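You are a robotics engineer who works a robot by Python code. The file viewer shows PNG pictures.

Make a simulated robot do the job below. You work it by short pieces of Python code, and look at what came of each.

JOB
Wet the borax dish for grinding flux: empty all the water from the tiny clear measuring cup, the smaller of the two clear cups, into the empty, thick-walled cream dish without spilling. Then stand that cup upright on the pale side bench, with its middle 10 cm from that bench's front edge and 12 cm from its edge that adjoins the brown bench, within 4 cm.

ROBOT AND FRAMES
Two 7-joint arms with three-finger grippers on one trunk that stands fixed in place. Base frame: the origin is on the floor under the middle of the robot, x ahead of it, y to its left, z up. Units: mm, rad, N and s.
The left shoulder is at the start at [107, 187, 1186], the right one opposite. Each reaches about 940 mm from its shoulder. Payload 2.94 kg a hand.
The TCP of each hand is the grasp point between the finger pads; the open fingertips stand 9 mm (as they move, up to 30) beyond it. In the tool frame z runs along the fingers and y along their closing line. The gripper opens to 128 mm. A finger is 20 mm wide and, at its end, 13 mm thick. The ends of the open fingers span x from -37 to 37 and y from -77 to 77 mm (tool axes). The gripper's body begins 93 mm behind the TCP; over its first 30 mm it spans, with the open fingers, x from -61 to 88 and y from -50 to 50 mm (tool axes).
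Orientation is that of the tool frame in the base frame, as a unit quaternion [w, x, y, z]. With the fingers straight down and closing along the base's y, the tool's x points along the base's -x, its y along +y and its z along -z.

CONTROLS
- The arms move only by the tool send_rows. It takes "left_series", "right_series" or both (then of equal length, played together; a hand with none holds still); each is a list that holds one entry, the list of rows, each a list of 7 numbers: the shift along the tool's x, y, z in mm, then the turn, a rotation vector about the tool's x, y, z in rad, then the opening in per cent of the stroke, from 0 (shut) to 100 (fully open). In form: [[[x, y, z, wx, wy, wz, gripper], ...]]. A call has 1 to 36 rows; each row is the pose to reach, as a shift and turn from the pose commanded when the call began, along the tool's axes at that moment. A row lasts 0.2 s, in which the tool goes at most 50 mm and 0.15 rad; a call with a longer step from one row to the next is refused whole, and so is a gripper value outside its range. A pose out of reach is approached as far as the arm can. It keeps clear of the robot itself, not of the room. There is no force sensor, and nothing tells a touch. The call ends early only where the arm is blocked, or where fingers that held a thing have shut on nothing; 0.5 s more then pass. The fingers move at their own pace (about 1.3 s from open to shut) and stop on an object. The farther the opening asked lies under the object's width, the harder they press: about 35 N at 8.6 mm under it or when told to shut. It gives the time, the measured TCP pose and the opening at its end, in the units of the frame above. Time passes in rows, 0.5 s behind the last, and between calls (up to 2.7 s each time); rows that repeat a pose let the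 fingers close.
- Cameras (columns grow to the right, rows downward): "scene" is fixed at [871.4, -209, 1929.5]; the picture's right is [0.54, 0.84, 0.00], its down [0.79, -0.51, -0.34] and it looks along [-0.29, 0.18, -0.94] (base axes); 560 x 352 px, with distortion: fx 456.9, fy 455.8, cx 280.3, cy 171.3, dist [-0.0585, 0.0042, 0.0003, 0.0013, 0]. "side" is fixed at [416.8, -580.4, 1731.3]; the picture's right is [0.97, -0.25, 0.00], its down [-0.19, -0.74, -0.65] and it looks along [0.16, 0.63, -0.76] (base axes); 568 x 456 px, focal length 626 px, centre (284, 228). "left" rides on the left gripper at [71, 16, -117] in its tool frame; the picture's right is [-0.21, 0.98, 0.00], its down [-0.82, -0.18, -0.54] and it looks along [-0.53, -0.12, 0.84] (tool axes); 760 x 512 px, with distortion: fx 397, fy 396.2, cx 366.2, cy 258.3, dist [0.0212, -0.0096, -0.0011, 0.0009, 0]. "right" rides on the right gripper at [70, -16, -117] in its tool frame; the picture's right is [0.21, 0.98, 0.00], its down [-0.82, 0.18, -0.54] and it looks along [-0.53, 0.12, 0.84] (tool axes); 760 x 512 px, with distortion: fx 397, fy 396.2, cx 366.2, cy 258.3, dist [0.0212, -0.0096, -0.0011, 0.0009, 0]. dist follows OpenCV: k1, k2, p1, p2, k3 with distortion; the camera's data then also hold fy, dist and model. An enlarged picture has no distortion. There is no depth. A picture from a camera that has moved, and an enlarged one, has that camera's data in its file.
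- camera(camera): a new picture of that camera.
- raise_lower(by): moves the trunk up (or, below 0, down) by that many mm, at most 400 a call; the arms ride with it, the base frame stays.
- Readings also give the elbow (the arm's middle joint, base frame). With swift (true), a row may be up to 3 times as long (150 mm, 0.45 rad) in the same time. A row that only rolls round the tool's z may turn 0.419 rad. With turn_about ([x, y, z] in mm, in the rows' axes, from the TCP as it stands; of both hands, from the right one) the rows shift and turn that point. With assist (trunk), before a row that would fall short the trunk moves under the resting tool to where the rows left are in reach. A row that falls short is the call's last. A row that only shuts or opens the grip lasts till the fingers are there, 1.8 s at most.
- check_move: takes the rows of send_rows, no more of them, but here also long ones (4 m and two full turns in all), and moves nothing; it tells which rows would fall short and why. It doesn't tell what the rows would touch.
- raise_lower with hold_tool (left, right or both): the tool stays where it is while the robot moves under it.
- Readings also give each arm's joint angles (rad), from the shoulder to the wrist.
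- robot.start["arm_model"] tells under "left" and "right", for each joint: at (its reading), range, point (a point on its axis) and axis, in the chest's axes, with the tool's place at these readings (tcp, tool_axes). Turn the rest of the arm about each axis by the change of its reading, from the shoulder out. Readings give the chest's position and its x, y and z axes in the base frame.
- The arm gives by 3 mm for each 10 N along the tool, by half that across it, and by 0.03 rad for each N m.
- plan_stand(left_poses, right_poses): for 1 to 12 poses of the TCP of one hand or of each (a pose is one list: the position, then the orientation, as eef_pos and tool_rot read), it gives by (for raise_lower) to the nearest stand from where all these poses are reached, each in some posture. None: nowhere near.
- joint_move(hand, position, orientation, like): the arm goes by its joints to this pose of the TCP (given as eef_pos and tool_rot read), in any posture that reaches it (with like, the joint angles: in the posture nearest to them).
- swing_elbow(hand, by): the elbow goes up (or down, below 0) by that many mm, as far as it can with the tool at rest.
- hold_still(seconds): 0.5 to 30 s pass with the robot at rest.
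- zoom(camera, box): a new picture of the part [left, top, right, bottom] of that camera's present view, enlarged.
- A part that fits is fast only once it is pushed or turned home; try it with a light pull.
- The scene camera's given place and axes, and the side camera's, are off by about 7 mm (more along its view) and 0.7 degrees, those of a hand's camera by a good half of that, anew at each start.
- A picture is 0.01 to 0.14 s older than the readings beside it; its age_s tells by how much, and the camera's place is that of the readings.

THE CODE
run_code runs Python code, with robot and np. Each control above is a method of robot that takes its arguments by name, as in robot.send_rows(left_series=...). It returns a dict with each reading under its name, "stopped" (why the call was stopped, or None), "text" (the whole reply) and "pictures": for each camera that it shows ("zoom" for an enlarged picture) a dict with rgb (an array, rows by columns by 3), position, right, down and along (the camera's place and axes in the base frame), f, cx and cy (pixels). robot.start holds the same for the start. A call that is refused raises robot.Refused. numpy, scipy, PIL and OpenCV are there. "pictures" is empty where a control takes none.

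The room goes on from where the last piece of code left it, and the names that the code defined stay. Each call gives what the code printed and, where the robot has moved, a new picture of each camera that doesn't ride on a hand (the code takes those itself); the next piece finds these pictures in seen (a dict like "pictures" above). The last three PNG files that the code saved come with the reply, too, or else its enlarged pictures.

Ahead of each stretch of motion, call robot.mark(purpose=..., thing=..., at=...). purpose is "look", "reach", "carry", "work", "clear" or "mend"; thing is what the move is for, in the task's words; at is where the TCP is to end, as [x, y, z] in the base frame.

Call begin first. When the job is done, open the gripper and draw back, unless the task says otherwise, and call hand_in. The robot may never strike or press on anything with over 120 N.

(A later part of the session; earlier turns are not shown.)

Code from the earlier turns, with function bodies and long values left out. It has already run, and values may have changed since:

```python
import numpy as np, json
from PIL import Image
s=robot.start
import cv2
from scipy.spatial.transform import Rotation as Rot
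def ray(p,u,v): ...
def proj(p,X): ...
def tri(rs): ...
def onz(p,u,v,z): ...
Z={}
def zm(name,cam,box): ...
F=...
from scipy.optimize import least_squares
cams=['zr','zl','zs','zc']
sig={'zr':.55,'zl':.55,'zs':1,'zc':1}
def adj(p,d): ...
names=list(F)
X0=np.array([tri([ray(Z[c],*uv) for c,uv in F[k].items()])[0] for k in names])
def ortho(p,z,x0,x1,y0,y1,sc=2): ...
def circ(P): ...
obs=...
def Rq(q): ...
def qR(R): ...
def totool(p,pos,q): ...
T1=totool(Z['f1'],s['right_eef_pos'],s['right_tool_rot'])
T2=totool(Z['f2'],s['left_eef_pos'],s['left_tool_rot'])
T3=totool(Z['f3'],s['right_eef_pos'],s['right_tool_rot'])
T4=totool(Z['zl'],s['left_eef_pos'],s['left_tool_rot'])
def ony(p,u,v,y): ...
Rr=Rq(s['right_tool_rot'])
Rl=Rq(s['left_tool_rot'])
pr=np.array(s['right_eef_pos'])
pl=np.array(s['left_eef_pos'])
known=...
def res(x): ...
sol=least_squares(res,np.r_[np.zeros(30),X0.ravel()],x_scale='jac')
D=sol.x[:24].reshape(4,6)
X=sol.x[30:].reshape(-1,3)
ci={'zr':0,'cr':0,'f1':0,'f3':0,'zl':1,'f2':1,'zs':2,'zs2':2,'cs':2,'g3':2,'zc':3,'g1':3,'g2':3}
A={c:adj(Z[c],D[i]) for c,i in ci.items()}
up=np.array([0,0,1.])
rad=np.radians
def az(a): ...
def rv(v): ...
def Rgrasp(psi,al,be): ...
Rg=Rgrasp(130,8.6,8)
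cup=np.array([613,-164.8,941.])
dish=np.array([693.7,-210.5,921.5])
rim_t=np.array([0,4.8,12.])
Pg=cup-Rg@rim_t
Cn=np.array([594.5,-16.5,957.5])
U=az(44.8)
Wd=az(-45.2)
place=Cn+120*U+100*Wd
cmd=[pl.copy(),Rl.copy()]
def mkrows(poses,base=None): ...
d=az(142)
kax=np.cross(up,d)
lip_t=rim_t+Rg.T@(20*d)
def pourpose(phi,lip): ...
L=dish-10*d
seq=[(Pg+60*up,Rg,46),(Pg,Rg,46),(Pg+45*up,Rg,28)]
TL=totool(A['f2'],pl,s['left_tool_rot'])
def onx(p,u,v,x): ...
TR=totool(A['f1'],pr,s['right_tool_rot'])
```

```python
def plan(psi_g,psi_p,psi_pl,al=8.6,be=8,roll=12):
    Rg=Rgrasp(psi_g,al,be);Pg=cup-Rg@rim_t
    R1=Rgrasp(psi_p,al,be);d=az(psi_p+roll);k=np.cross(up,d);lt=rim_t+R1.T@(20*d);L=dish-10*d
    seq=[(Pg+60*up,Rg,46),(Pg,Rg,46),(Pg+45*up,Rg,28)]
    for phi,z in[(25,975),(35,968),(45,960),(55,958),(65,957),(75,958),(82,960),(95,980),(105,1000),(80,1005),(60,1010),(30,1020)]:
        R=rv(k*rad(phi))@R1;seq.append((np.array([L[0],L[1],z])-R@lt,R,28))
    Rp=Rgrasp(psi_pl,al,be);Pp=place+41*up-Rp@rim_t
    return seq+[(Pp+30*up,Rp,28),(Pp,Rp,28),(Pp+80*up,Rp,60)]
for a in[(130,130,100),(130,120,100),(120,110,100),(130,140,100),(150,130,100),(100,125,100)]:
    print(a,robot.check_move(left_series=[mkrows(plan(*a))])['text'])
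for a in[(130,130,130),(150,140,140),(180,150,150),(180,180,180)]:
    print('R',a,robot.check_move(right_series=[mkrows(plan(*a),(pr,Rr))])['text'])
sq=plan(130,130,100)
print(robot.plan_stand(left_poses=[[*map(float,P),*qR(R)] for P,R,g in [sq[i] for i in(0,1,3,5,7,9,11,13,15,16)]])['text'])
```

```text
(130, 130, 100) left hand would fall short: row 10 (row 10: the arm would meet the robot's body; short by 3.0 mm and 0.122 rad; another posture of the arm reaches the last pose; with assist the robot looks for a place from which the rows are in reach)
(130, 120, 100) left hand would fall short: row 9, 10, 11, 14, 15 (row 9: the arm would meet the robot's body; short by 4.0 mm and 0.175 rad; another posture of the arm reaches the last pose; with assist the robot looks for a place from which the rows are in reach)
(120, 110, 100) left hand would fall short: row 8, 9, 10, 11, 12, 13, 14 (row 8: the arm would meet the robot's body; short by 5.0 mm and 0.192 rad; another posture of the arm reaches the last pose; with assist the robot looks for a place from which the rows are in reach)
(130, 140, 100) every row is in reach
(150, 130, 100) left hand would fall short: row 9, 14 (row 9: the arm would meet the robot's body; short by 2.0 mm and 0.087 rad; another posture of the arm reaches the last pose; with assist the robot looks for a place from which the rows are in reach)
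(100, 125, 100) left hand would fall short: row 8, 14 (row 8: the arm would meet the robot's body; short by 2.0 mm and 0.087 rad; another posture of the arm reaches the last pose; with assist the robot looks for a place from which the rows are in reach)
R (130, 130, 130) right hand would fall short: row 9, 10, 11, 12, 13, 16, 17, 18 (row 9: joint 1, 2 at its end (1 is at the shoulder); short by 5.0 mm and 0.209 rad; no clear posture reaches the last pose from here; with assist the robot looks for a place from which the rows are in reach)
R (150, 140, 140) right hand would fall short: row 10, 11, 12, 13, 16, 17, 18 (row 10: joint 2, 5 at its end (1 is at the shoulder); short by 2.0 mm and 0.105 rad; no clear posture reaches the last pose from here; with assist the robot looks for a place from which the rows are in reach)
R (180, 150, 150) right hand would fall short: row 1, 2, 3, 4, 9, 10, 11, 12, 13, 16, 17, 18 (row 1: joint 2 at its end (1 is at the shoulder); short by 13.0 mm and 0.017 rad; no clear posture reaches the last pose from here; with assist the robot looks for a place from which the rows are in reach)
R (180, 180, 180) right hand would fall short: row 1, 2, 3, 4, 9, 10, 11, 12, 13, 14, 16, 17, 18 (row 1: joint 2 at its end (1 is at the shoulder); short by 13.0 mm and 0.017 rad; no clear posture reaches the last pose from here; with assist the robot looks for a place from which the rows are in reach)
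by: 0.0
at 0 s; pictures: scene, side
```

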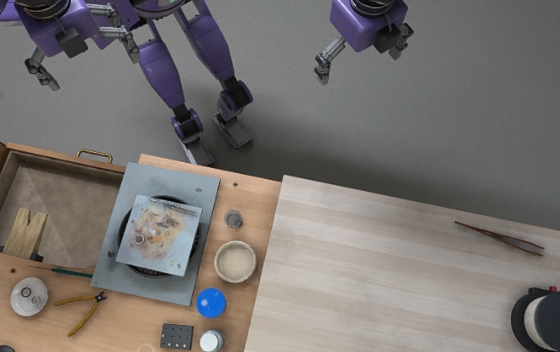

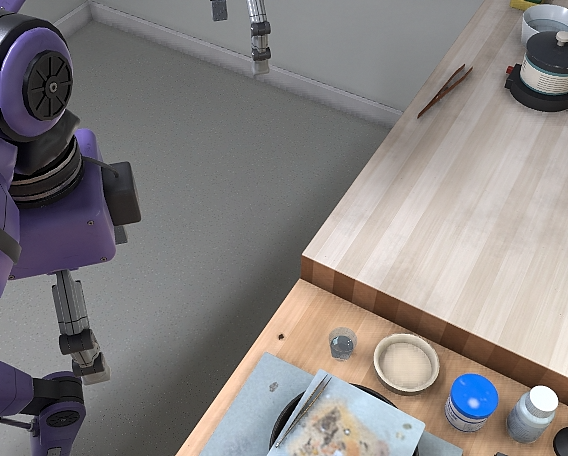

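```python
M=s['arm_model']['left'];q0=np.array(M['at']);lim=np.array(M['range'])
chest=[np.array(s['chest position']),np.array(s['chest axes']).T]
def fk(q):
    R=np.eye(3);t=np.zeros(3);pts=[];axs=[]
    for i in range(7):
        a=np.array(M['axis'][i]);a=a/np.linalg.norm(a);p=np.array(M['point'][i])
        pts.append(R@p+t);axs.append(R@a)
        Ri=rv(a*(q[i]-q0[i]));t=R@(p-Ri@p)+t;R=R@Ri
    c,Rc=chest
    return c+Rc@(R@M['tcp']+t),Rc@R@np.array(M['tool_axes']).T,np.array(pts)@Rc.T+c,np.array(axs)@Rc.T
print(fk(q0)[:3])
def ik(q,P,R):
    q=q.copy()
    for it in range(60):
        p,r,pts,ax=fk(q)
        e=np.r_[(P-p)/1000,Rot.from_matrix(R@r.T).as_rotvec()*.3]
        if np.linalg.norm(e)<2e-4:break
        J=np.vstack([np.cross(ax,p-pts).T/1000,ax.T*.3])
        dq=J.T@np.linalg.solve(J@J.T+1e-4*np.eye(6),e);dq*=min(1,.1/abs(dq).max())
        q=np.clip(q+dq,lim[:,0],lim[:,1])
    return q,np.linalg.norm(e)
def simul(seq,q=q0):
    P0,R0=fk(q)[:2]
    for i,(P,R,g) in enumerate(seq):
        w=Rot.from_matrix(R@R0.T).as_rotvec()
        for t in np.linspace(0,1,9)[1:]: q,e=ik(q,P0+t*(P-P0),rv(w*t)@R0)
        P0,R0=P,R;pts=fk(q)[2]
        print(i+1,q.round(2),'elbow',pts[3].round(0),'wrist',pts[5].round(0),round(e,4))
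simul(plan(130,130,100))
```

```text
(array([ 559.6796,  156.7105, 1239.7785]), array([[-1.    , -0.0016,  0.0007],
       [-0.0016,  1.    , -0.0003],
       [-0.0007, -0.0002, -1.    ]]), array([[  76.8129,  125.804 , 1159.558 ],
       [ 106.033 ,  187.0101, 1186.5647],
       [ 174.0054,  256.5245, 1236.2525],
       [ 350.322 ,  394.6619, 1361.6501],
       [ 430.4537,  332.0791, 1408.4923],
       [ 559.5175,  156.7068, 1477.7257],
       [ 559.5787,  156.7077, 1422.8098]]))
1 [ 2.37  0.3  -1.55  1.01  1.8  -1.67  0.31] elbow [ 448.   82. 1260.] wrist [ 603. -218. 1245.] 0.0
2 [ 2.29  0.28 -1.59  1.03  1.76 -1.59  0.33] elbow [ 454.   82. 1229.] wrist [ 603. -218. 1185.] 0.0001
3 [ 2.35  0.3  -1.56  1.02  1.79 -1.65  0.32] elbow [ 450.   82. 1253.] wrist [ 603. -218. 1230.] 0.0
4 [ 2.32  0.26 -1.58  0.92  1.57 -1.26  0.35] elbow [ 450.   72. 1240.] wrist [ 623. -216. 1215.] 0.0
5 [ 2.32  0.39 -1.62  1.2   1.4  -1.09  0.6 ] elbow [ 460.  115. 1249.] wrist [ 591. -191. 1194.] 0.0
6 [ 2.31  0.46 -1.67  1.4   1.16 -0.97  0.87] elbow [ 464.  144. 1250.] wrist [ 561. -168. 1164.] 0.0
7 [ 2.27  0.52 -1.7   1.55  0.85 -0.94  1.14] elbow [ 468.  166. 1240.] wrist [ 535. -147. 1135.] 0.0
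8 [ 2.2   0.55 -1.69  1.65  0.52 -0.98  1.36] elbow [ 472.  185. 1216.] wrist [ 513. -130. 1101.] 0.0002
9 [ 2.11  0.56 -1.68  1.72  0.22 -1.04  1.53] elbow [ 474.  198. 1184.] wrist [ 495. -117. 1065.] 0.0001
10 [ 2.04  0.56 -1.67  1.73  0.02 -1.09  1.62] elbow [ 473.  205. 1161.] wrist [ 486. -110. 1038.] 0.0001
11 [ 1.96  0.56 -1.67  1.74 -0.3  -1.18  1.76] elbow [ 470.  211. 1129.] wrist [ 477. -102. 1004.] 0.0002
12 [ 1.91  0.54 -1.67  1.7  -0.52 -1.25  1.86] elbow [ 468.  209. 1110.] wrist [ 477. -102.  980.] 0.0001
13 [ 2.13  0.6  -1.64  1.77  0.17 -1.08  1.54] elbow [ 473.  209. 1197.] wrist [ 489. -111. 1092.] 0.0
14 [ 2.31  0.57 -1.66  1.62  0.8  -0.97  1.19] elbow [ 464.  182. 1261.] wrist [ 523. -138. 1171.] 0.0
15 [ 2.39  0.34 -1.59  1.05  1.57 -1.22  0.43] elbow [ 449.   95. 1273.] wrist [ 606. -203. 1254.] 0.0
16 [ 2.33  0.57 -1.61  0.91  1.73 -1.58 -0.58] elbow [ 462.  180. 1270.] wrist [ 715.  -44. 1273.] 0.0001
17 [ 2.29  0.57 -1.63  0.94  1.71 -1.54 -0.56] elbow [ 466.  183. 1256.] wrist [ 715.  -44. 1243.] 0.0
18 [ 2.39  0.56 -1.6   0.84  1.75 -1.65 -0.63] elbow [ 456.  170. 1291.] wrist [ 715.  -44. 1323.] 0.0001
at 0 s; pictures: none, as the robot has not moved
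```

```python
def boxpts(x0,x1,y0,y1,z0,z1,st=5):
    g=np.stack(np.meshgrid(*[np.linspace(a,b,max(2,int((b-a)/st)+1)) for a,b in((x0,x1),(y0,y1),(z0,z1))],indexing='ij'),-1).reshape(-1,3)
    m=np.isin(g[:,0],(x0,x1))|np.isin(g[:,1],(y0,y1))|np.isin(g[:,2],(z0,z1));return g[m]
def hand(g,zt=28):
    h=g/2;f=[]
    for x0,sg in((17,1),(-37,1),(-10,-1)):
        for th,za,zb_ in((14,zt-22,zt),(23,zt-60,zt-22),(28,zt-85,zt-60)):
            y=sorted((sg*h,sg*(h+th)));f.append(boxpts(x0-(th>14)*2,x0+20+(th>14)*2,y[0],y[1],za,zb_))
    return {'fing':np.vstack(f),'body':np.vstack([boxpts(-61,60,-50,50,-190,-93,8),boxpts(60,88,-35,50,-123,-93,6),boxpts(60,100,-20,50,-150,-115,6)])}
def cuppts(Rg,rim_t):
    return np.array([rim_t+Rg.T@(az(a)*(20-6.2*t)-41*t*up) for a in range(0,360,15) for t in np.linspace(0,1,8)])
def sd(P):
    u=(P-Cn)@U;w=(P-Cn)@Wd;z=P[:,2]
    def bx(u0,u1,w0,w1,zt):
        q=np.stack([np.maximum(u0-u,u-u1),np.maximum(w0-w,w-w1),z-zt],1);return (np.linalg.norm(np.maximum(q,0),axis=1)+np.minimum(q.max(1),0)).min()
    def cy(c,r,zt):
        q=np.stack([np.linalg.norm(P[:,:2]-c,axis=1)-r,z-zt],1);return (np.linalg.norm(np.maximum(q,0),axis=1)+np.minimum(q.max(1),0)).min()
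    return dict(pale=bx(0,900,0,700,958),brown=bx(-900,0,0,700,900),mat=bx(-380,-148,20,330,911),board=bx(-315,-159,115,272,969),dish=cy(dish[:2],46.5,922),jar=cy([747,-297],32,963))
def clear(P,R,g,cp=None):
    H=hand(g)
    if cp is not None:H['cup']=cp
    return {f'{k}-{o}':round(float(v)) for k,p in H.items() for o,v in sd(P+p@R.T).items() if v<22}
for a in[(130,130,100),(130,136,100)]:
    cp=cuppts(Rg,rim_t)
    for i,(P,R,g) in enumerate(plan(*a)):print(i+1,clear(P,R,max(g,31),cp))
for a,kw in[((130,133,100),{}),((130,136,100),{}),((136,136,100),{}),((130,130,100),dict(roll=5)),((136,136,100),dict(roll=5)),((140,140,100),dict(roll=0)),((125,125,100),dict(roll=20)),((130,130,100),dict(roll=20))]:
    print(a,kw,robot.check_move(left_series=[mkrows(plan(*a,**kw))])['text'][:130])
```

```text
1 {}
2 {'fing-brown': 18, 'fing-mat': 19, 'fing-board': 7, 'fing-dish': 6, 'cup-brown': 0}
3 {}
4 {'cup-dish': 19, 'cup-jar': 16}
5 {'cup-dish': 16, 'cup-jar': 13}
6 {'fing-dish': 21, 'cup-dish': 13, 'cup-jar': 12}
7 {'fing-dish': 18, 'cup-dish': 18, 'cup-jar': 11}
8 {'fing-dish': 17, 'body-board': 19, 'cup-jar': 12}
9 {'fing-dish': 19, 'body-board': 15, 'cup-jar': 14}
10 {'fing-dish': 22, 'body-brown': 10, 'body-board': 12, 'cup-jar': 17}
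11 {'body-brown': -1, 'body-mat': 21, 'body-board': 11}
12 {'body-brown': -7, 'body-mat': 10, 'body-board': 10}
13 {}
14 {}
15 {}
16 {}
17 {'fing-pale': 18, 'cup-pale': 0}
18 {}
1 {}
2 {'fing-brown': 18, 'fing-mat': 19, 'fing-board': 7, 'fing-dish': 6, 'cup-brown': 0}
3 {}
4 {'cup-dish': 19, 'cup-jar': 19}
5 {'fing-jar': 21, 'cup-dish': 16, 'cup-jar': 16}
6 {'fing-dish': 21, 'fing-jar': 20, 'cup-dish': 13, 'cup-jar': 15}
7 {'fing-dish': 18, 'fing-jar': 21, 'body-board': 20, 'cup-dish': 18, 'cup-jar': 14}
8 {'fing-dish': 17, 'body-board': 8, 'cup-jar': 14}
9 {'fing-dish': 19, 'body-board': 4, 'cup-jar': 16}
10 {'fing-dish': 22, 'body-brown': 10, 'body-mat': 11, 'body-board': 2, 'cup-jar': 19}
11 {'body-brown': -1, 'body-mat': 10, 'body-board': 0}
12 {'body-brown': -7, 'body-mat': 10, 'body-board': 0}
13 {'body-board': 20}
14 {}
15 {}
16 {}
17 {'fing-pale': 18, 'cup-pale': 0}
18 {}
(130, 133, 100) {} left hand would fall short: row 10 (row 10: the arm would meet the robot's body; short by 1.0 mm and 0.052 rad; another posture of
(130, 136, 100) {} every row is in reach
(136, 136, 100) {} every row is in reach
(130, 130, 100) {'roll': 5} left hand would fall short: row 8, 9, 14 (row 8: the arm would meet the robot's body; short by 2.0 mm and 0.087 rad; another postu
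(136, 136, 100) {'roll': 5} left hand would fall short: row 10, 14 (row 10: the arm would meet the robot's body; short by 2.0 mm and 0.105 rad; another postur
(140, 140, 100) {'roll': 0} left hand would fall short: row 9, 11, 14 (row 9: the arm would meet the robot's body; short by 4.0 mm and 0.175 rad; another post
(125, 125, 100) {'roll': 20} every row is in reach
(130, 130, 100) {'roll': 20} every row is in reach
at 0 s; pictures: scene, side
```

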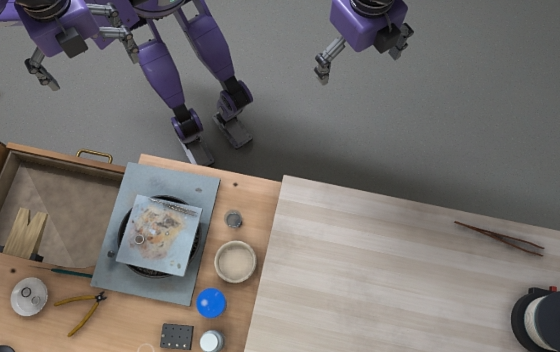

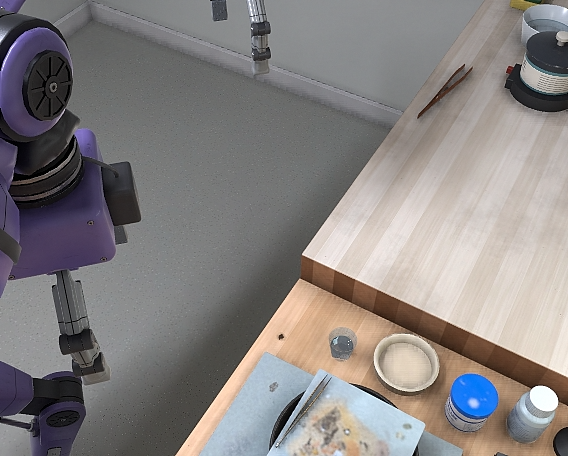

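```python
def ease(t):return t*t*(3-2*t)
def send(poses,**kw):
    r=robot.send_rows(left_series=[mkrows(poses)],**kw)
    if r['stopped'] is None: cmd[0],cmd[1]=poses[-1][0].copy(),poses[-1][1].copy()
    print(r['text']);print('err',np.array(r['left_eef_pos'])-poses[-1][0],Rot.from_matrix(Rq(r['left_tool_rot'])@poses[-1][1].T).as_rotvec())
    return r
def line(P,R,g0,g1,n,start=None):
    P0,R0=start or cmd;w=Rot.from_matrix(R@R0.T).as_rotvec()
    return [(P0+ease(t)*(P-P0),rv(w*ease(t))@R0,g0+(g1-g0)*min(1,t*1.4)) for t in np.linspace(0,1,n+1)[1:]]
Rg=Rgrasp(130,8.6,10);Pg=cup-Rg@rim_t;Ppre=Pg+55*up
robot.mark(purpose='reach',thing='tiny clear measuring cup',at=[float(v) for v in Pg])
r1=send(line(Ppre,Rg,128,48,15))
h1=robot.camera(camera='left')['pictures']['left'];Image.fromarray(h1['rgb']).save('h1.png')
```

```text
clock: 3.5
left_eef_pos: [609.6, -171.2, 1007.0]
left_tool_rot: [-0.047, 0.419, 0.901, 0.104]
left_width: 47.9
left_joint angles: [2.517, 0.243, -1.888, 0.949, 2.133, -1.538, 0.213]
left_elbow: [429.0, 55.4, 1298.2]
right_eef_pos: [331.5, -246.1, 1267.5]
right_tool_rot: [0.0, 0.0, 1.0, 0.0]
right_width: 128.1
right_joint angles: [0.778, 2.201, 0.569, 2.025, -0.639, 1.892, -2.196]
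right_elbow: [134.6, -486.7, 1372.0]
left joints allow a turn about the tool's z of: [0.175, -2.269]
trunk travel left (down, up): [-377.0, 171.0]
chest position: [61.1, -0.3, 1169.2]
chest axes: [[0.8624, 0.0, -0.5062], [0.0, 1.0, 0.0], [0.5062, 0.0, 0.8624]]
err [ 0.3055 -0.6805  0.0183] [ 0.0005 -0.0005  0.002 ]
at 3 s; pictures: scene, side, h1.png
```

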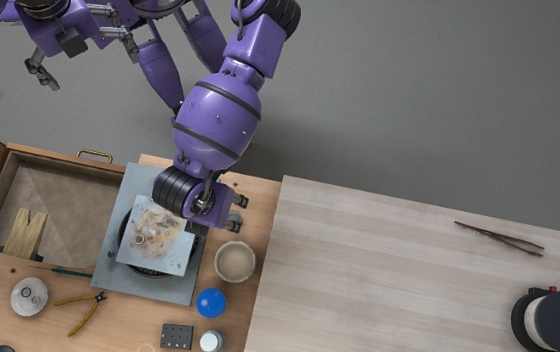

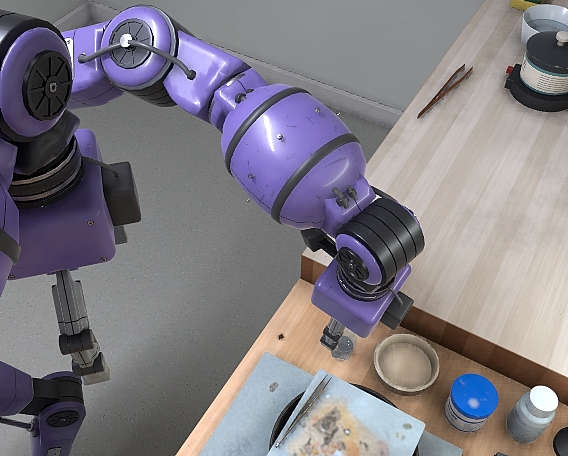

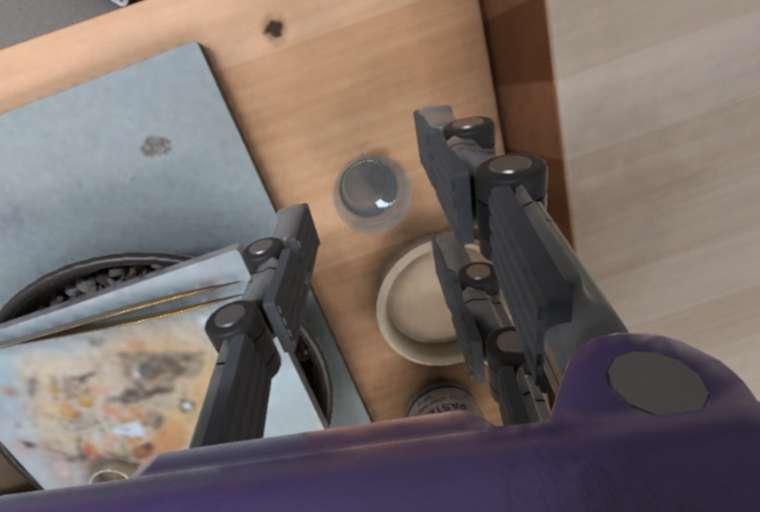

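```python
Dt=np.r_[Rl.T@D[1,:3],Rl.T@D[1,3:]]
def adjL(p,r):
    R=Rq(r['left_tool_rot']);return adj(p,np.r_[R@Dt[:3],R@Dt[3:]])
def ring(c,r,n=None):
    n=up if n is None else n;a=np.cross(n,[1,0,0.1]);a/=np.linalg.norm(a);b=np.cross(n,a)
    return np.array([c+r*(np.cos(t)*a+np.sin(t)*b) for t in np.linspace(0,2*np.pi,36,endpoint=False)])
def draw(p,sets,name):
    im=p['rgb'].copy()
    for P,col in sets:
        for u,v in proj(p,P):
            if abs(u)<5000 and abs(v)<5000: cv2.circle(im,(int(round(u)),int(round(v))),1,col,-1)
    Image.fromarray(im).save(name)
p=adjL(robot.zoom(camera='left',box=[230,85,530,305])['pictures']['zoom'],r1);A['h1z']=p
draw(p,[(ring(cup,20),(255,0,0)),(ring(cup-41*up,13.8),(0,255,0)),(ring(dish,46),(255,0,0))],'h1z.png')
A['s1']=adj(zm('s1','side',[270,200,450,380]),D[2]);A['c1']=adj(zm('c1','scene',[150,160,290,260]),D[3])
```

```text
at 3 s; pictures: h1z.png, s1.png, c1.png
```

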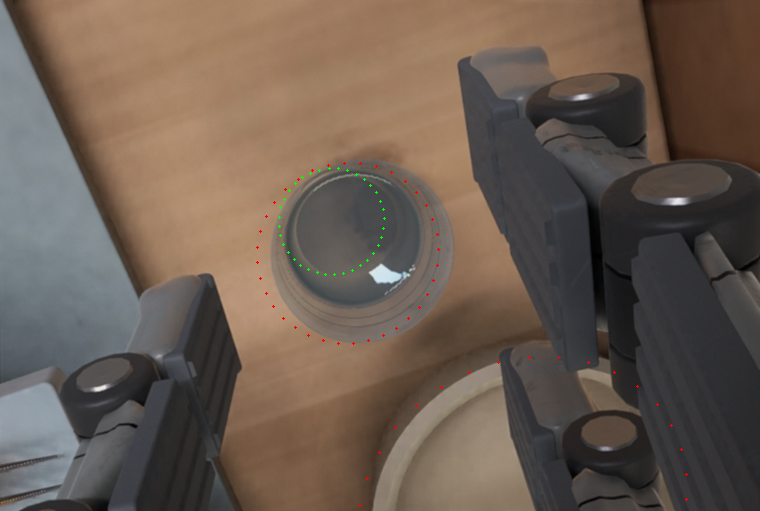

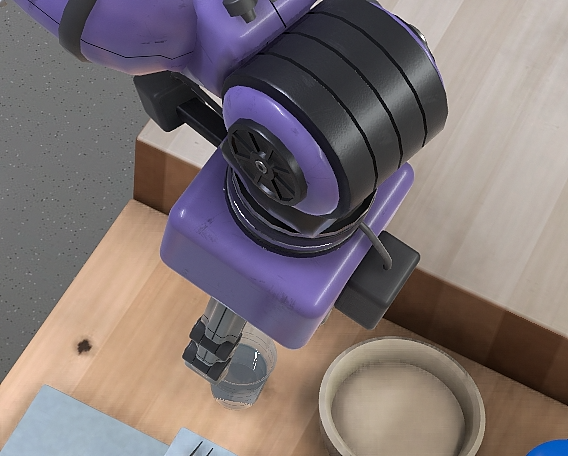

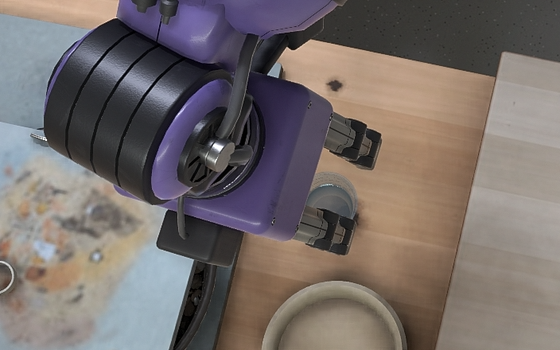

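```python
Z['h1z']=robot.zoom(camera='left',box=[230,85,530,305])['pictures']['zoom'];Z['h1']=h1
G={'knot':('h1',(274,29)),'stain':('h1',(156,146)),'matcorner':('h1',(197,42)),'tw1':('h1z',(62,457)),'cuprim':('h1z',(362,251))}
def res2(x):
    r=list(res(x[:-6]));D=x[:24].reshape(4,6);X=x[30:-6].reshape(-1,3);n=x[-6:]
    R=Rq(r1['left_tool_rot'])@Rl.T;dd=np.r_[R@D[1,:3],R@D[1,3:]]+n
    r+=list(n[:3]/.7)+list(n[3:]/.0015)
    for k,(c,uv) in G.items(): r+=list((proj(adj(Z[c],dd),X[names.index(k)])[0]-uv)/(1.2 if c=='h1' else 2.5))
    return np.array(r)
sol2=least_squares(res2,np.r_[sol.x,np.zeros(6)],x_scale='jac')
D=sol2.x[:24].reshape(4,6);X=sol2.x[30:-6].reshape(-1,3);print(D,sol2.cost,sol2.x[-6:],sol2.fun[-10:])
for k,x in zip(names,X):print(k,x.round(1))
Dt=np.r_[Rl.T@D[1,:3],Rl.T@D[1,3:]]
ci.update(s1=2,c1=3)
A={c:adj(Z[c],D[i]) for c,i in ci.items()}
for c,i in(('right',0),('left',1),('side',2),('scene',3)):A[c]=adj(s['pictures'][c],D[i])
for c in('h1','h1z'):A[c]=adj(adjL(Z[c],r1),sol2.x[-6:])
obs['rim']['h1z']=[(271,252),(453,250),(362,343),(362,160)]
obs['dishrim']['h1']=[(377,305),(440,365),(430,241),(396,349)]
for k,o in obs.items():
    def f(x): return np.array([np.linalg.norm(onz(A[c],u,v,x[2])[:2]-x[:2])-x[3] for c,P in o.items() for u,v in P])
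    print(k,least_squares(f,[611,-166,920,20] if 'dish' not in k else [693,-212,920,45]).x.round(1))
T=totool(A['h1z'],r1['left_eef_pos'],r1['left_tool_rot']);print(T['position'])
print('thumb tip',ony(T,211,274,-24),ony(T,241,368,-24),onx(T,211,274,9.7),onx(T,241,368,-9.7))
print('A tip',onx(T,459,60,36.7),onx(T,473,175,17.3),'B',onx(T,501,352,-17.3),onx(T,512,432,-36.7))
print('thumb knuckle',onx(T,104,374,11),onx(T,62,390,9))
TS=totool(A['s1'],r1['left_eef_pos'],r1['left_tool_rot']);TC=totool(A['c1'],r1['left_eef_pos'],r1['left_tool_rot'])
print('cam px',proj(TS,[71,16,-117.]),proj(TC,[71,16,-117.]))
for uv in[(133,84),(143,110),(166,132),(184,122)]:print(uv,[ony(TS,*uv,y) for y in(0,16,32)])
print('housing scene',[ony(TC,*uv,36) for uv in[(325,35),(298,48)]])
print('body',[ony(TS,*uv,-44) for uv in[(162,258),(295,349),(172,212)]])
```

```text
[[  6.0601   1.8748  -6.584    0.0016  -0.0052  -0.0032]
 [ -2.5948  -2.0146   3.968    0.0057  -0.0049   0.0061]
 [  2.5209   3.9224 -11.0181  -0.0088   0.0018  -0.0093]
 [  2.1544   0.4542  -1.22    -0.0008  -0.006    0.0008]] 21.09523627082348 [-0.5525 -0.2731 -0.0714 -0.0002  0.0001 -0.0006] [ 0.4884 -0.0707  0.3955  0.4728  0.3074 -0.2581 -1.2813 -0.4344 -0.3416
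  0.3585]
knot [ 537.5 -114.8  898.2]
palecorner [596.6 -15.6 956. ]
stain [ 505.7 -195.8  909.8]
matcorner [ 507.8 -138.7  907.7]
boardcorner [ 565.9 -211.2  963.6]
browncorner [594.2 -17.3 895.9]
dish [ 696.6 -209.6  918. ]
cuprim [ 614.8 -163.8  940.2]
tw1 [ 573.2 -223.1  967.1]
tw2 [ 577.2 -228.1  967. ]
speck [630.  -28.3 958.8]
rim [ 615.3 -164.1  940.1   20.1]
base [ 615.  -164.5  899.6   13.8]
water [ 615.3 -163.8  922.7   16.4]
dishrim [ 696.6 -209.8  919.2   46.2]
dishin [ 697.2 -208.7  920.1   42.1]
dishfloor [ 697.2 -210.1  907.4   37.5]
[  72.8218   12.7752 -122.0202]
thumb tip [ 11.3 -24.   22.7] [ -7.6 -24.   22.3] [  9.7 -25.   26.6] [ -9.7 -25.   26.1]
A tip [36.7 22.9 24.9] [17.3 22.6 27.5] B [-17.3  23.   27.1] [-36.7  22.9  28.3]
thumb knuckle [ 11.  -37.1  -5.1] [  9.  -44.8  -3.8]
cam px [[171.5686 108.3146]] [[299.704   24.9774]]
(133, 84) [array([  85.3,    0. , -150.6]), array([  93.1,   16. , -116. ]), array([100.8,  32. , -81.4])]
(143, 110) [array([  78. ,    0. , -132.8]), array([ 85.3,  16. , -97.3]), array([ 92.7,  32. , -61.7])]
(166, 132) [array([  64.4,    0. , -126.4]), array([ 71. ,  16. , -90.5]), array([ 77.6,  32. , -54.6])]
(184, 122) [array([  57. ,    0. , -146.6]), array([  63.2,   16. , -111.7]), array([ 69.4,  32. , -76.9])]
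housing scene [array([  67.3,   36. , -130.1]), array([  53.1,   36. , -162.4])]
body [array([  34.2,  -44. , -104.3]), array([ -38.2,  -44. , -104.1]), array([  35.3,  -44. , -158.5])]
at 3 s; pictures: 045_zoom.png
```

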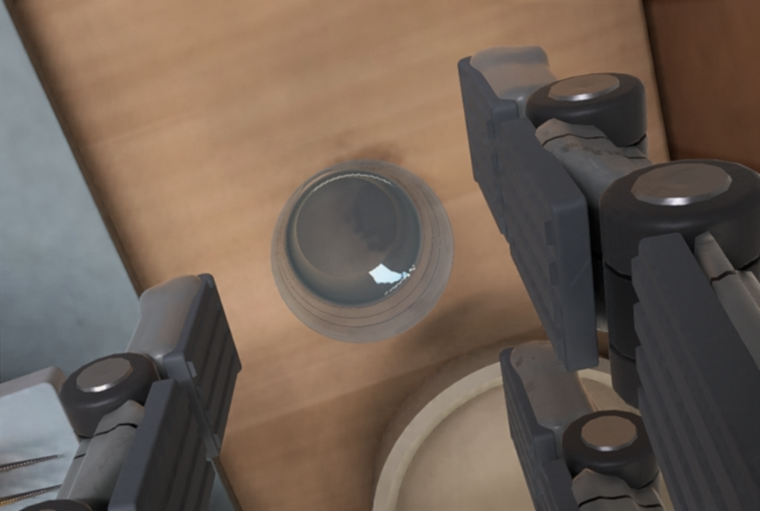

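```python
cup_seen=np.array([615.3,-164.1,940.3]);Rm=Rq(r1['left_tool_rot'])
ct=Rm.T@(cup_seen-np.array(r1['left_eef_pos']))+np.array([0,1.0,0]);cup=cmd[0]+cmd[1]@ct;print(ct,cup)
dish=np.array([696.8,-209.6,920.5]);Cn=np.array([596.3,-15.8,957.]);place=Cn+120*U+100*Wd
rim_t=np.array([0,5.0,10.5]);Pg=cup-Rg@rim_t
def hand(g,zt=28):
    h=g/2;f=[]
    for x0,sg in((17,1),(-37,1),(-10,-1)):
        for th,za,zb_ in((14,zt-22,zt),(22,zt-55,zt-22),(26,zt-85,zt-55)):
            y=sorted((sg*h,sg*(h+th)));f.append(boxpts(x0-(th>14)*1.5,x0+20+(th>14)*1.5,y[0],y[1],za,zb_))
    return {'fing':np.vstack(f),'body':boxpts(-45,45,-50,50,-280,-93,8),'cam':np.vstack([boxpts(50,92,-6,38,-135,-95,6),boxpts(40,70,-6,38,-170,-135,6)])}
def plan(psi_p,psi_pl,roll=12,al=8.6,be=10,dz=0):
    R1=Rgrasp(psi_p,al,be);d=az(psi_p+roll);k=np.cross(up,d);lt=rim_t+R1.T@(20*d);L=dish-7*d
    seq=[(Pg,Rg,44),(Pg+45*up,Rg,28)]
    for phi,z in[(20,978),(30,970),(38,964),(45,960),(51,957),(57,956),(63,955),(69,955),(75,956),(81,959),(87,972),(93,986),(100,1002),(93,1004),(86,1006),(79,1008),(72,1010),(65,1012),(58,1014),(50,1016),(42,1018),(30,1020),(15,1024)]:
        R=rv(k*rad(phi))@R1;seq.append((np.array([L[0],L[1],z+dz])-R@lt,R,28))
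    Rp=Rgrasp(psi_pl,al,be);Pp=place+41*up-Rp@rim_t
    return seq+[(Pp+30*up,Rp,28),(Pp,Rp,28),(Pp+80*up,Rp,60)]
cp=cuppts(Rg,rim_t)
for i,(P,R,g) in enumerate(plan(130,100,16)[:16]):print(i+1,clear(P,R,max(g,30),cp))
for a in[(130,100,12),(130,100,16),(130,100,20),(125,100,20),(134,100,16),(120,100,12),(120,100,24)]:
    print(a,robot.check_move(left_series=[mkrows(plan(*a))])['text'][:150])
simul(plan(130,100,12)[:16],np.array(r1['left_joint angles']))
```

```text
[-9.8426 -0.057  66.5868] [ 615.7426 -162.8352  940.423 ]
1 {'fing-brown': 16, 'fing-mat': 20, 'fing-board': 10, 'fing-dish': 8, 'cup-brown': -1}
2 {}
3 {'cup-dish': 20}
4 {'cup-dish': 16, 'cup-jar': 19}
5 {'cup-dish': 14, 'cup-jar': 17}
6 {'fing-dish': 21, 'cup-dish': 13, 'cup-jar': 16}
7 {'fing-dish': 18, 'cup-dish': 14, 'cup-jar': 15}
8 {'fing-dish': 17, 'cup-dish': 17, 'cup-jar': 15}
9 {'fing-dish': 16, 'body-board': 19, 'cup-dish': 20, 'cup-jar': 16}
10 {'fing-dish': 16, 'body-board': 12, 'cup-jar': 16}
11 {'fing-dish': 18, 'body-board': 9, 'cup-jar': 17}
12 {'fing-dish': 21, 'body-board': 7, 'cam-brown': 21, 'cup-jar': 20}
13 {'body-board': 7, 'cam-brown': 21}
14 {'body-board': 7}
15 {'body-board': 7}
16 {'body-board': 12}
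(130, 100, 12) left hand would fall short: row 6, 10, 11, 25 (row 6: the arm would meet the robot's body; short by 3.0 mm and 0.105 rad; another posture of the arm r
(130, 100, 16) left hand would fall short: row 6, 25 (row 6: the arm would meet the robot's body; short by 3.0 mm and 0.105 rad; another posture of the arm reaches t
(130, 100, 20) left hand would fall short: row 6, 25 (row 6: the arm would meet the robot's body; short by 3.0 mm and 0.105 rad; another posture of the arm reaches t
(125, 100, 20) left hand would fall short: row 25 (row 25: the arm would meet the robot's body; short by 2.0 mm and 0.122 rad; another posture of the arm reaches the
(134, 100, 16) left hand would fall short: row 6, 25, 26 (row 6: the arm would meet the robot's body; short by 4.0 mm and 0.122 rad; another posture of the arm reach
(120, 100, 12) left hand would fall short: row 9, 11, 19, 21, 22, 25 (row 9: the arm would meet the robot's body; short by 1.0 mm and 0.052 rad; another posture of t
(120, 100, 24) left hand would fall short: row 25 (row 25: the arm would meet the robot's body; short by 2.0 mm and 0.122 rad; another posture of the arm reaches the
1 [ 2.44  0.22 -1.92  0.96  2.1  -1.46  0.23] elbow [ 436.   53. 1269.] wrist [ 611. -222. 1182.] 0.0
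2 [ 2.5   0.24 -1.9   0.95  2.12 -1.52  0.21] elbow [ 430.   55. 1292.] wrist [ 611. -222. 1227.] 0.0
3 [ 2.43  0.12 -1.9   0.64  2.01 -1.27  0.13] elbow [ 423.   19. 1254.] wrist [ 646. -233. 1223.] 0.0
4 [ 2.5   0.27 -1.96  1.02  1.89 -0.99  0.4 ] elbow [ 433.   65. 1294.] wrist [ 613. -207. 1205.] 0.0
5 [ 2.55  0.33 -2.04  1.22  1.74 -0.8   0.64] elbow [ 431.   83. 1316.] wrist [ 588. -187. 1187.] 0.0
6 [ 2.6   0.34 -2.13  1.36  1.54 -0.65  0.92] elbow [ 425.   87. 1333.] wrist [ 567. -171. 1168.] 0.0
7 [ 2.63  0.35 -2.19  1.46  1.27 -0.58  1.23] elbow [ 422.   89. 1341.] wrist [ 550. -158. 1150.] 0.0002
8 [ 2.6   0.38 -2.17  1.54  0.96 -0.62  1.51] elbow [ 428.  101. 1336.] wrist [ 535. -146. 1132.] 0.0002
9 [ 2.55  0.42 -2.13  1.61  0.7  -0.72  1.69] elbow [ 439.  117. 1320.] wrist [ 521. -135. 1112.] 0.0001
10 [ 2.49  0.45 -2.09  1.66  0.49 -0.82  1.82] elbow [ 448.  130. 1302.] wrist [ 509. -126. 1091.] 0.0001
11 [ 2.43  0.46 -2.07  1.7   0.32 -0.93  1.92] elbow [ 455.  139. 1284.] wrist [ 499. -118. 1070.] 0.0001
12 [ 2.38  0.47 -2.06  1.72  0.16 -1.03  2.  ] elbow [ 461.  145. 1266.] wrist [ 491. -111. 1049.] 0.0001
13 [ 2.35  0.47 -2.06  1.74  0.04 -1.12  2.06] elbow [ 464.  150. 1256.] wrist [ 484. -106. 1038.] 0.0
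14 [ 2.32  0.48 -2.05  1.75 -0.06 -1.21  2.11] elbow [ 466.  153. 1246.] wrist [ 480. -103. 1026.] 0.0
15 [ 2.29  0.47 -2.06  1.75 -0.18 -1.3   2.16] elbow [ 468.  153. 1234.] wrist [ 477. -101. 1012.] 0.0
16 [ 2.35  0.49 -2.04  1.77 -0.04 -1.19  2.09] elbow [ 464.  157. 1259.] wrist [ 480. -103. 1044.] 0.0001
at 3 s; pictures: scene, side
```

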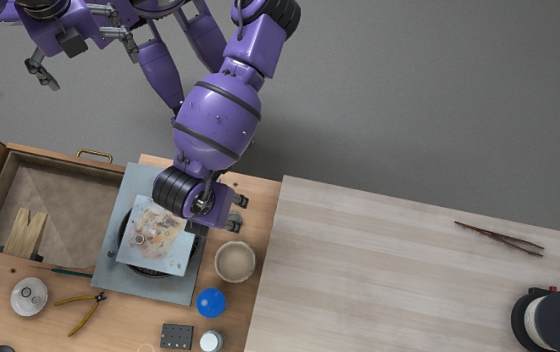

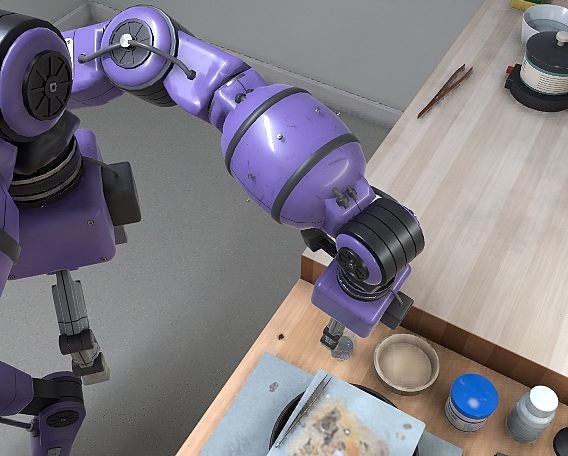

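```python
robot.mark(purpose='reach',thing='tiny clear measuring cup',at=[float(v) for v in Pg])
r2=robot.swing_elbow(hand='left',by=-70);print(r2['text'])
for a in[(117,100,18),(120,100,12),(115,100,15),(122,100,18)]:
    print(a,robot.check_move(left_series=[mkrows(plan(*a))])['text'][:150])
for i,(P,R,g) in enumerate(plan(118,100,18)[:16]):print(i+1,clear(P,R,max(g,30),cp))
p=adjL(robot.zoom(camera='left',box=[230,85,530,305])['pictures']['zoom'],r2);A['h2z']=p
draw(p,[(ring(cup_seen,20.1),(255,0,0))],'h2z.png')
```

```text
clock: 4.0
left_eef_pos: [609.9, -171.0, 1007.3]
left_tool_rot: [-0.047, 0.418, 0.902, 0.102]
left_width: 47.9
left_joint angles: [2.517, 0.244, -1.888, 0.951, 2.131, -1.536, 0.215]
left_elbow: [430.5, 52.6, 1297.0]
left hand out of reach, approached as far as the arm can: row 1
right_eef_pos: [331.6, -246.1, 1267.5]
right_tool_rot: [0.0, 0.0, 1.0, 0.0]
right_width: 128.1
right_joint angles: [0.778, 2.201, 0.569, 2.025, -0.639, 1.894, -2.196]
right_elbow: [134.6, -486.7, 1372.0]
trunk travel left (down, up): [-377.0, 171.0]
chest position: [61.2, -0.3, 1169.1]
chest axes: [[0.8624, 0.0, -0.5063], [0.0, 1.0, 0.0], [0.5063, 0.0, 0.8624]]
(117, 100, 18) left hand would fall short: row 6, 10, 12, 21, 25 (row 6: the arm would meet the robot's body; short by 4.0 mm and 0.122 rad; another posture of the a
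(120, 100, 12) left hand would fall short: row 9, 11, 19, 21, 22, 25 (row 9: the arm would meet the robot's body; short by 1.0 mm and 0.052 rad; another posture of t
(115, 100, 15) left hand would fall short: row 7, 9, 10, 11, 12, 13, 14, 15, 16, 17, 18, 19, 22, 25 (row 7: the arm would meet the robot's body; short by 3.0 mm and 
(122, 100, 18) left hand would fall short: row 6, 10, 11, 20, 25 (row 6: the arm would meet the robot's body; short by 3.0 mm and 0.105 rad; another posture of the a
1 {'fing-brown': 16, 'fing-mat': 20, 'fing-board': 10, 'fing-dish': 8, 'cup-brown': -1}
2 {}
3 {'fing-jar': 17, 'cup-dish': 20, 'cup-jar': 18}
4 {'fing-jar': 19, 'cup-dish': 16, 'cup-jar': 15}
5 {'fing-jar': 22, 'cup-dish': 14, 'cup-jar': 13}
6 {'fing-dish': 22, 'cup-dish': 13, 'cup-jar': 12}
7 {'fing-dish': 19, 'cup-dish': 14, 'cup-jar': 11}
8 {'fing-dish': 17, 'cup-dish': 17, 'cup-jar': 11}
9 {'fing-dish': 17, 'cup-dish': 20, 'cup-jar': 12}
10 {'fing-dish': 17, 'cup-jar': 13}
11 {'fing-dish': 18, 'cup-jar': 15}
12 {'cam-brown': 20, 'cup-jar': 18}
13 {'cam-brown': 21}
14 {}
15 {}
16 {}
at 4 s; pictures: scene, side, h2z.png
```

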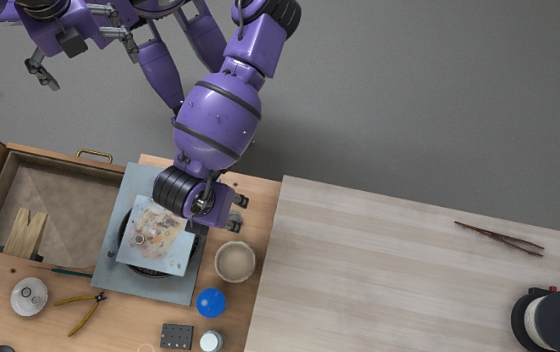

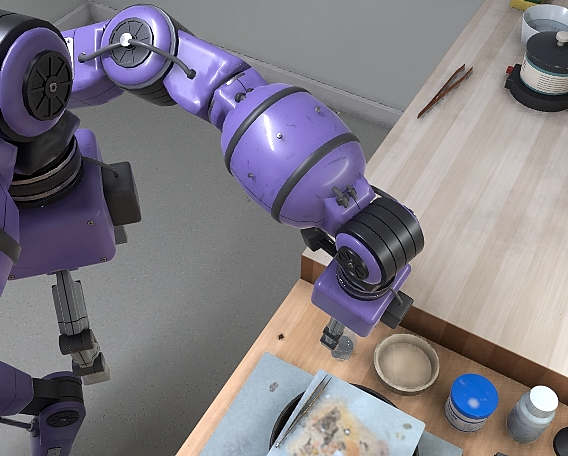

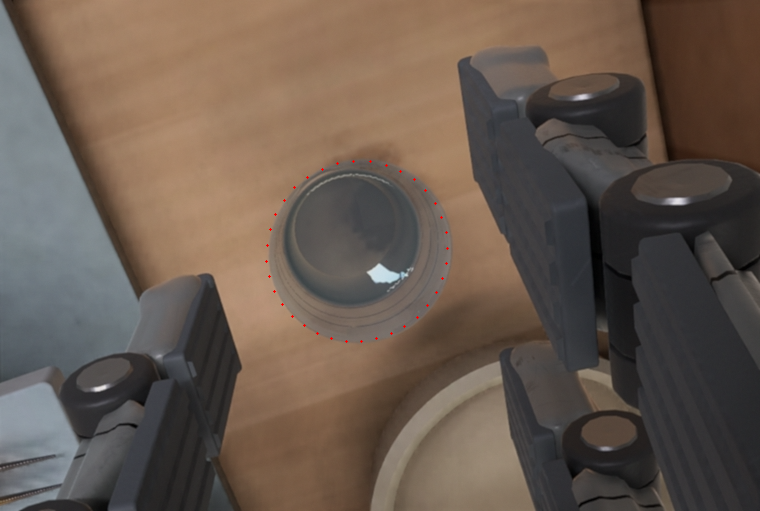

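```python
robot.mark(purpose='reach',thing='tiny clear measuring cup',at=[float(v) for v in Pg])
r3=send(line(Pg,Rg,48,48,7))
p=adjL(robot.zoom(camera='left',box=[230,85,530,305])['pictures']['zoom'],r3);A['h3z']=p
Rm=Rq(r3['left_tool_rot']);Pm=np.array(r3['left_eef_pos'])
draw(p,[(ring(Pm+Rm@(rim_t-[0,1,0]),20.1),(255,0,0))],'h3z.png')
zm('s3','side',[290,280,410,400]);
```

```text
clock: 4.7
left_eef_pos: [609.9, -170.9, 1006.6]
left_tool_rot: [-0.047, 0.418, 0.902, 0.102]
left_width: 47.9
left_joint angles: [2.513, 0.244, -1.885, 0.951, 2.128, -1.536, 0.216]
left_elbow: [430.2, 54.9, 1294.6]
right_eef_pos: [331.4, -246.1, 1267.6]
right_tool_rot: [0.0, 0.0, 1.0, 0.0]
right_width: 128.1
right_joint angles: [0.778, 2.201, 0.569, 2.025, -0.639, 1.892, -2.196]
right_elbow: [134.6, -486.7, 1372.0]
left joints allow a turn about the tool's z of: [0.0, -2.269]
trunk travel left (down, up): [-377.0, 170.0]
chest position: [61.1, -0.3, 1169.1]
chest axes: [[0.8624, 0.0, -0.5062], [0.0, 1.0, 0.0], [0.5062, 0.0, 0.8624]]
stopped in row 2 (left hand): the arm was blocked (arm near the robot's body); the commanded pose is now the measured one
err [-1.9876 -2.5595 56.6859] [-0.0033  0.0009  0.0049]
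at 5 s; pictures: scene, side, h3z.png, s3.png
```

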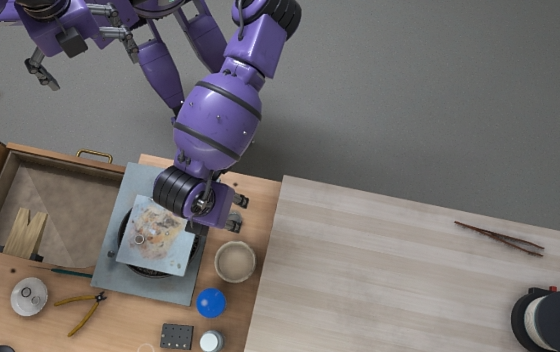

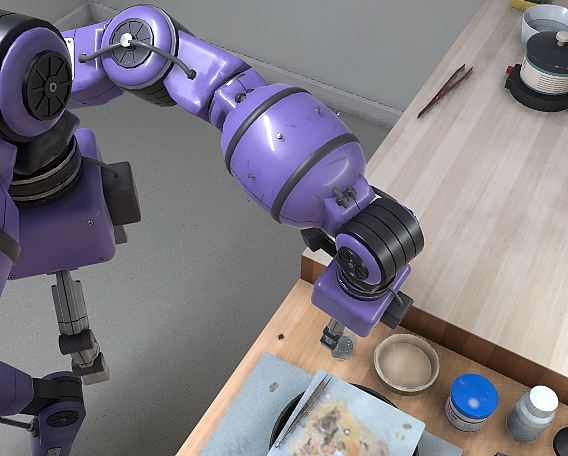

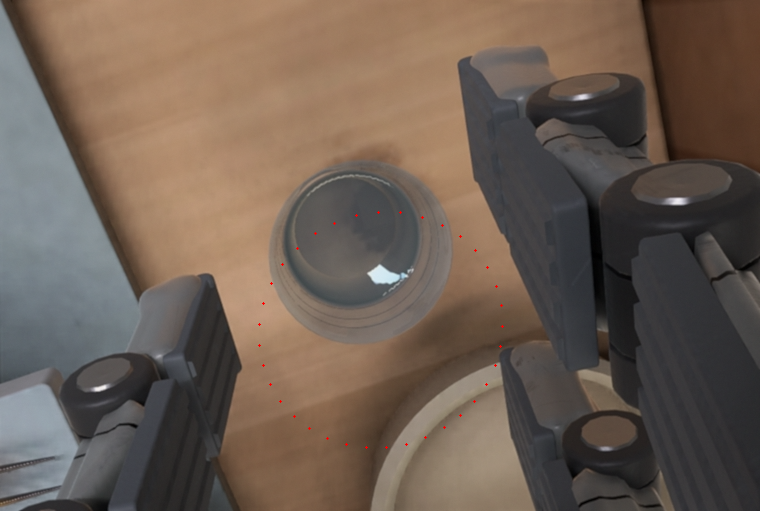

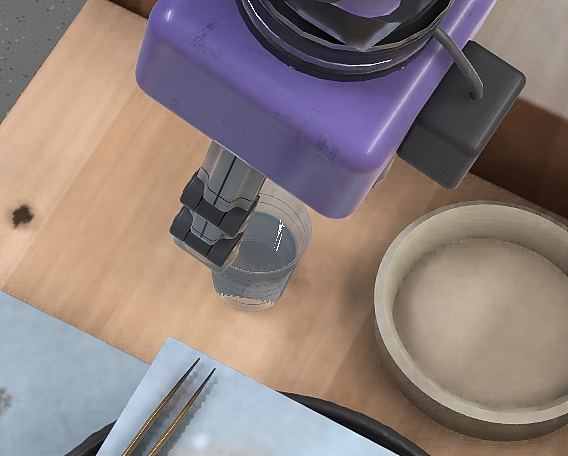

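```python
cmd[0]=np.array(r3['left_eef_pos']);cmd[1]=Rq(r3['left_tool_rot'])
zm('sh1','side',[0,0,250,200]);zm('sh2','scene',[110,0,330,140])
def chk(poses):return robot.check_move(left_series=[mkrows(poses)])['text'][:230]
P0,R0=cmd
for n,dp in[('-z',[0,0,-20]),('+z',[0,0,20]),('+x',[20,0,0]),('-x',[-20,0,0]),('+y',[0,20,0]),('-y',[0,-20,0])]:
    print(n,chk([(P0+np.array(dp)*t,R0,48) for t in(.25,.5,.75,1)]))
for n,w in[('yaw+',up),('yaw-',-up),('be-',np.cross(up,az(130))),('be+',-np.cross(up,az(130))),('al+',np.cross(up,az(220))),('al-',-np.cross(up,az(220)))]:
    print(n,chk([(P0,rv(w*.12*t)@R0,48) for t in(.25,.5,.75,1)]))
print('descent',chk(line(Pg,Rg,48,48,7)))
print('descent1',chk(line(Pg,Rg,48,48,1)))
```

```text
-z every row is in reach
+z every row is in reach
+x every row is in reach
-x every row is in reach
+y every row is in reach
-y every row is in reach
yaw+ every row is in reach
yaw- every row is in reach
be- every row is in reach
be+ every row is in reach
al+ every row is in reach
al- every row is in reach
descent every row is in reach
descent1 every row is in reach
at 5 s; pictures: scene, side, sh1.png, sh2.png
```

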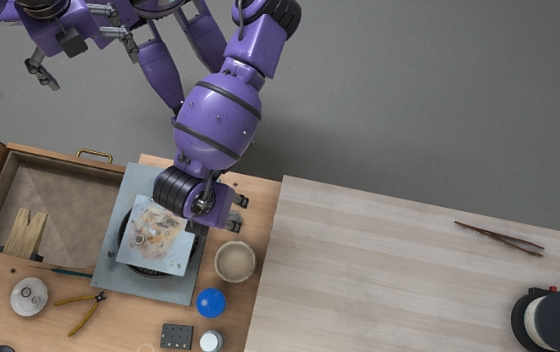

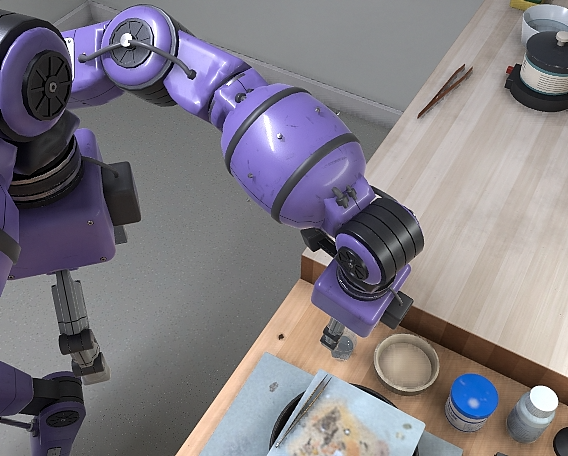

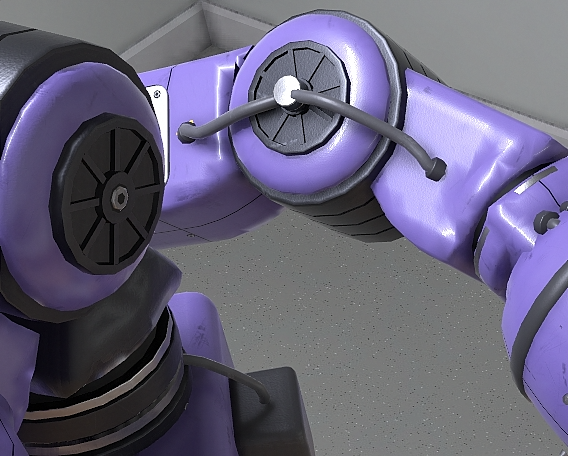

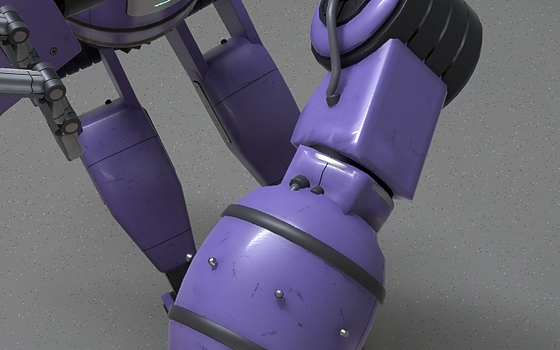

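```python
ts=np.linspace(0,1,21)[1:]
for n,dp in[('-z',[0,0,-200]),('+z',[0,0,200]),('+x',[60,0,0]),('-x',[-100,0,0]),('+y',[0,200,0]),('-y',[0,-100,0])]:
    print(n,chk([(P0+np.array(dp)*t,R0,48) for t in ts]))
Wr=P0-238*R0[:,2]
for n,w in[('z+',R0[:,2]),('z-',-R0[:,2]),('be-',np.cross(up,az(125))),('be+',-np.cross(up,az(125))),('al+',np.cross(up,az(215))),('al-',-np.cross(up,az(215)))]:
    print('about wrist',n,chk([(Wr+238*(rv(w*.6*t)@R0)[:,2],rv(w*.6*t)@R0,48) for t in ts]))
```

```text
-z left hand would fall short: row 11, 15, 16, 17, 18, 19, 20 (row 11: the arm would meet the robot's body; short by 9.0 mm and 0.0 rad; another posture of the arm reaches the last pose; with assist the robot looks for a place from w
+z left hand would fall short: row 19, 20 (row 19: the arm would meet the robot's body; short by 9.0 mm and 0.0 rad; the last pose is in reach with the trunk moved by 50.0 mm; with assist the robot looks for a place from which the ro
+x left hand would fall short: row 17, 18, 19, 20 (row 17: the arm would meet the robot's body; short by 3.0 mm and 0.0 rad; another posture of the arm reaches the last pose; with assist the robot looks for a place from which the row
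-x every row is in reach
+y every row is in reach
-y left hand would fall short: row 12, 13, 14, 15, 16, 17, 18, 19, 20 (row 12: the arm would meet the robot's body; short by 4.0 mm and 0.0 rad; no clear posture reaches the last pose from here; it does with the tool turned by [-0.05
about wrist z+ every row is in reach
about wrist z- every row is in reach
about wrist be- every row is in reach
about wrist be+ every row is in reach
about wrist al+ every row is in reach
about wrist al- every row is in reach
at 5 s; pictures: scene, side
```

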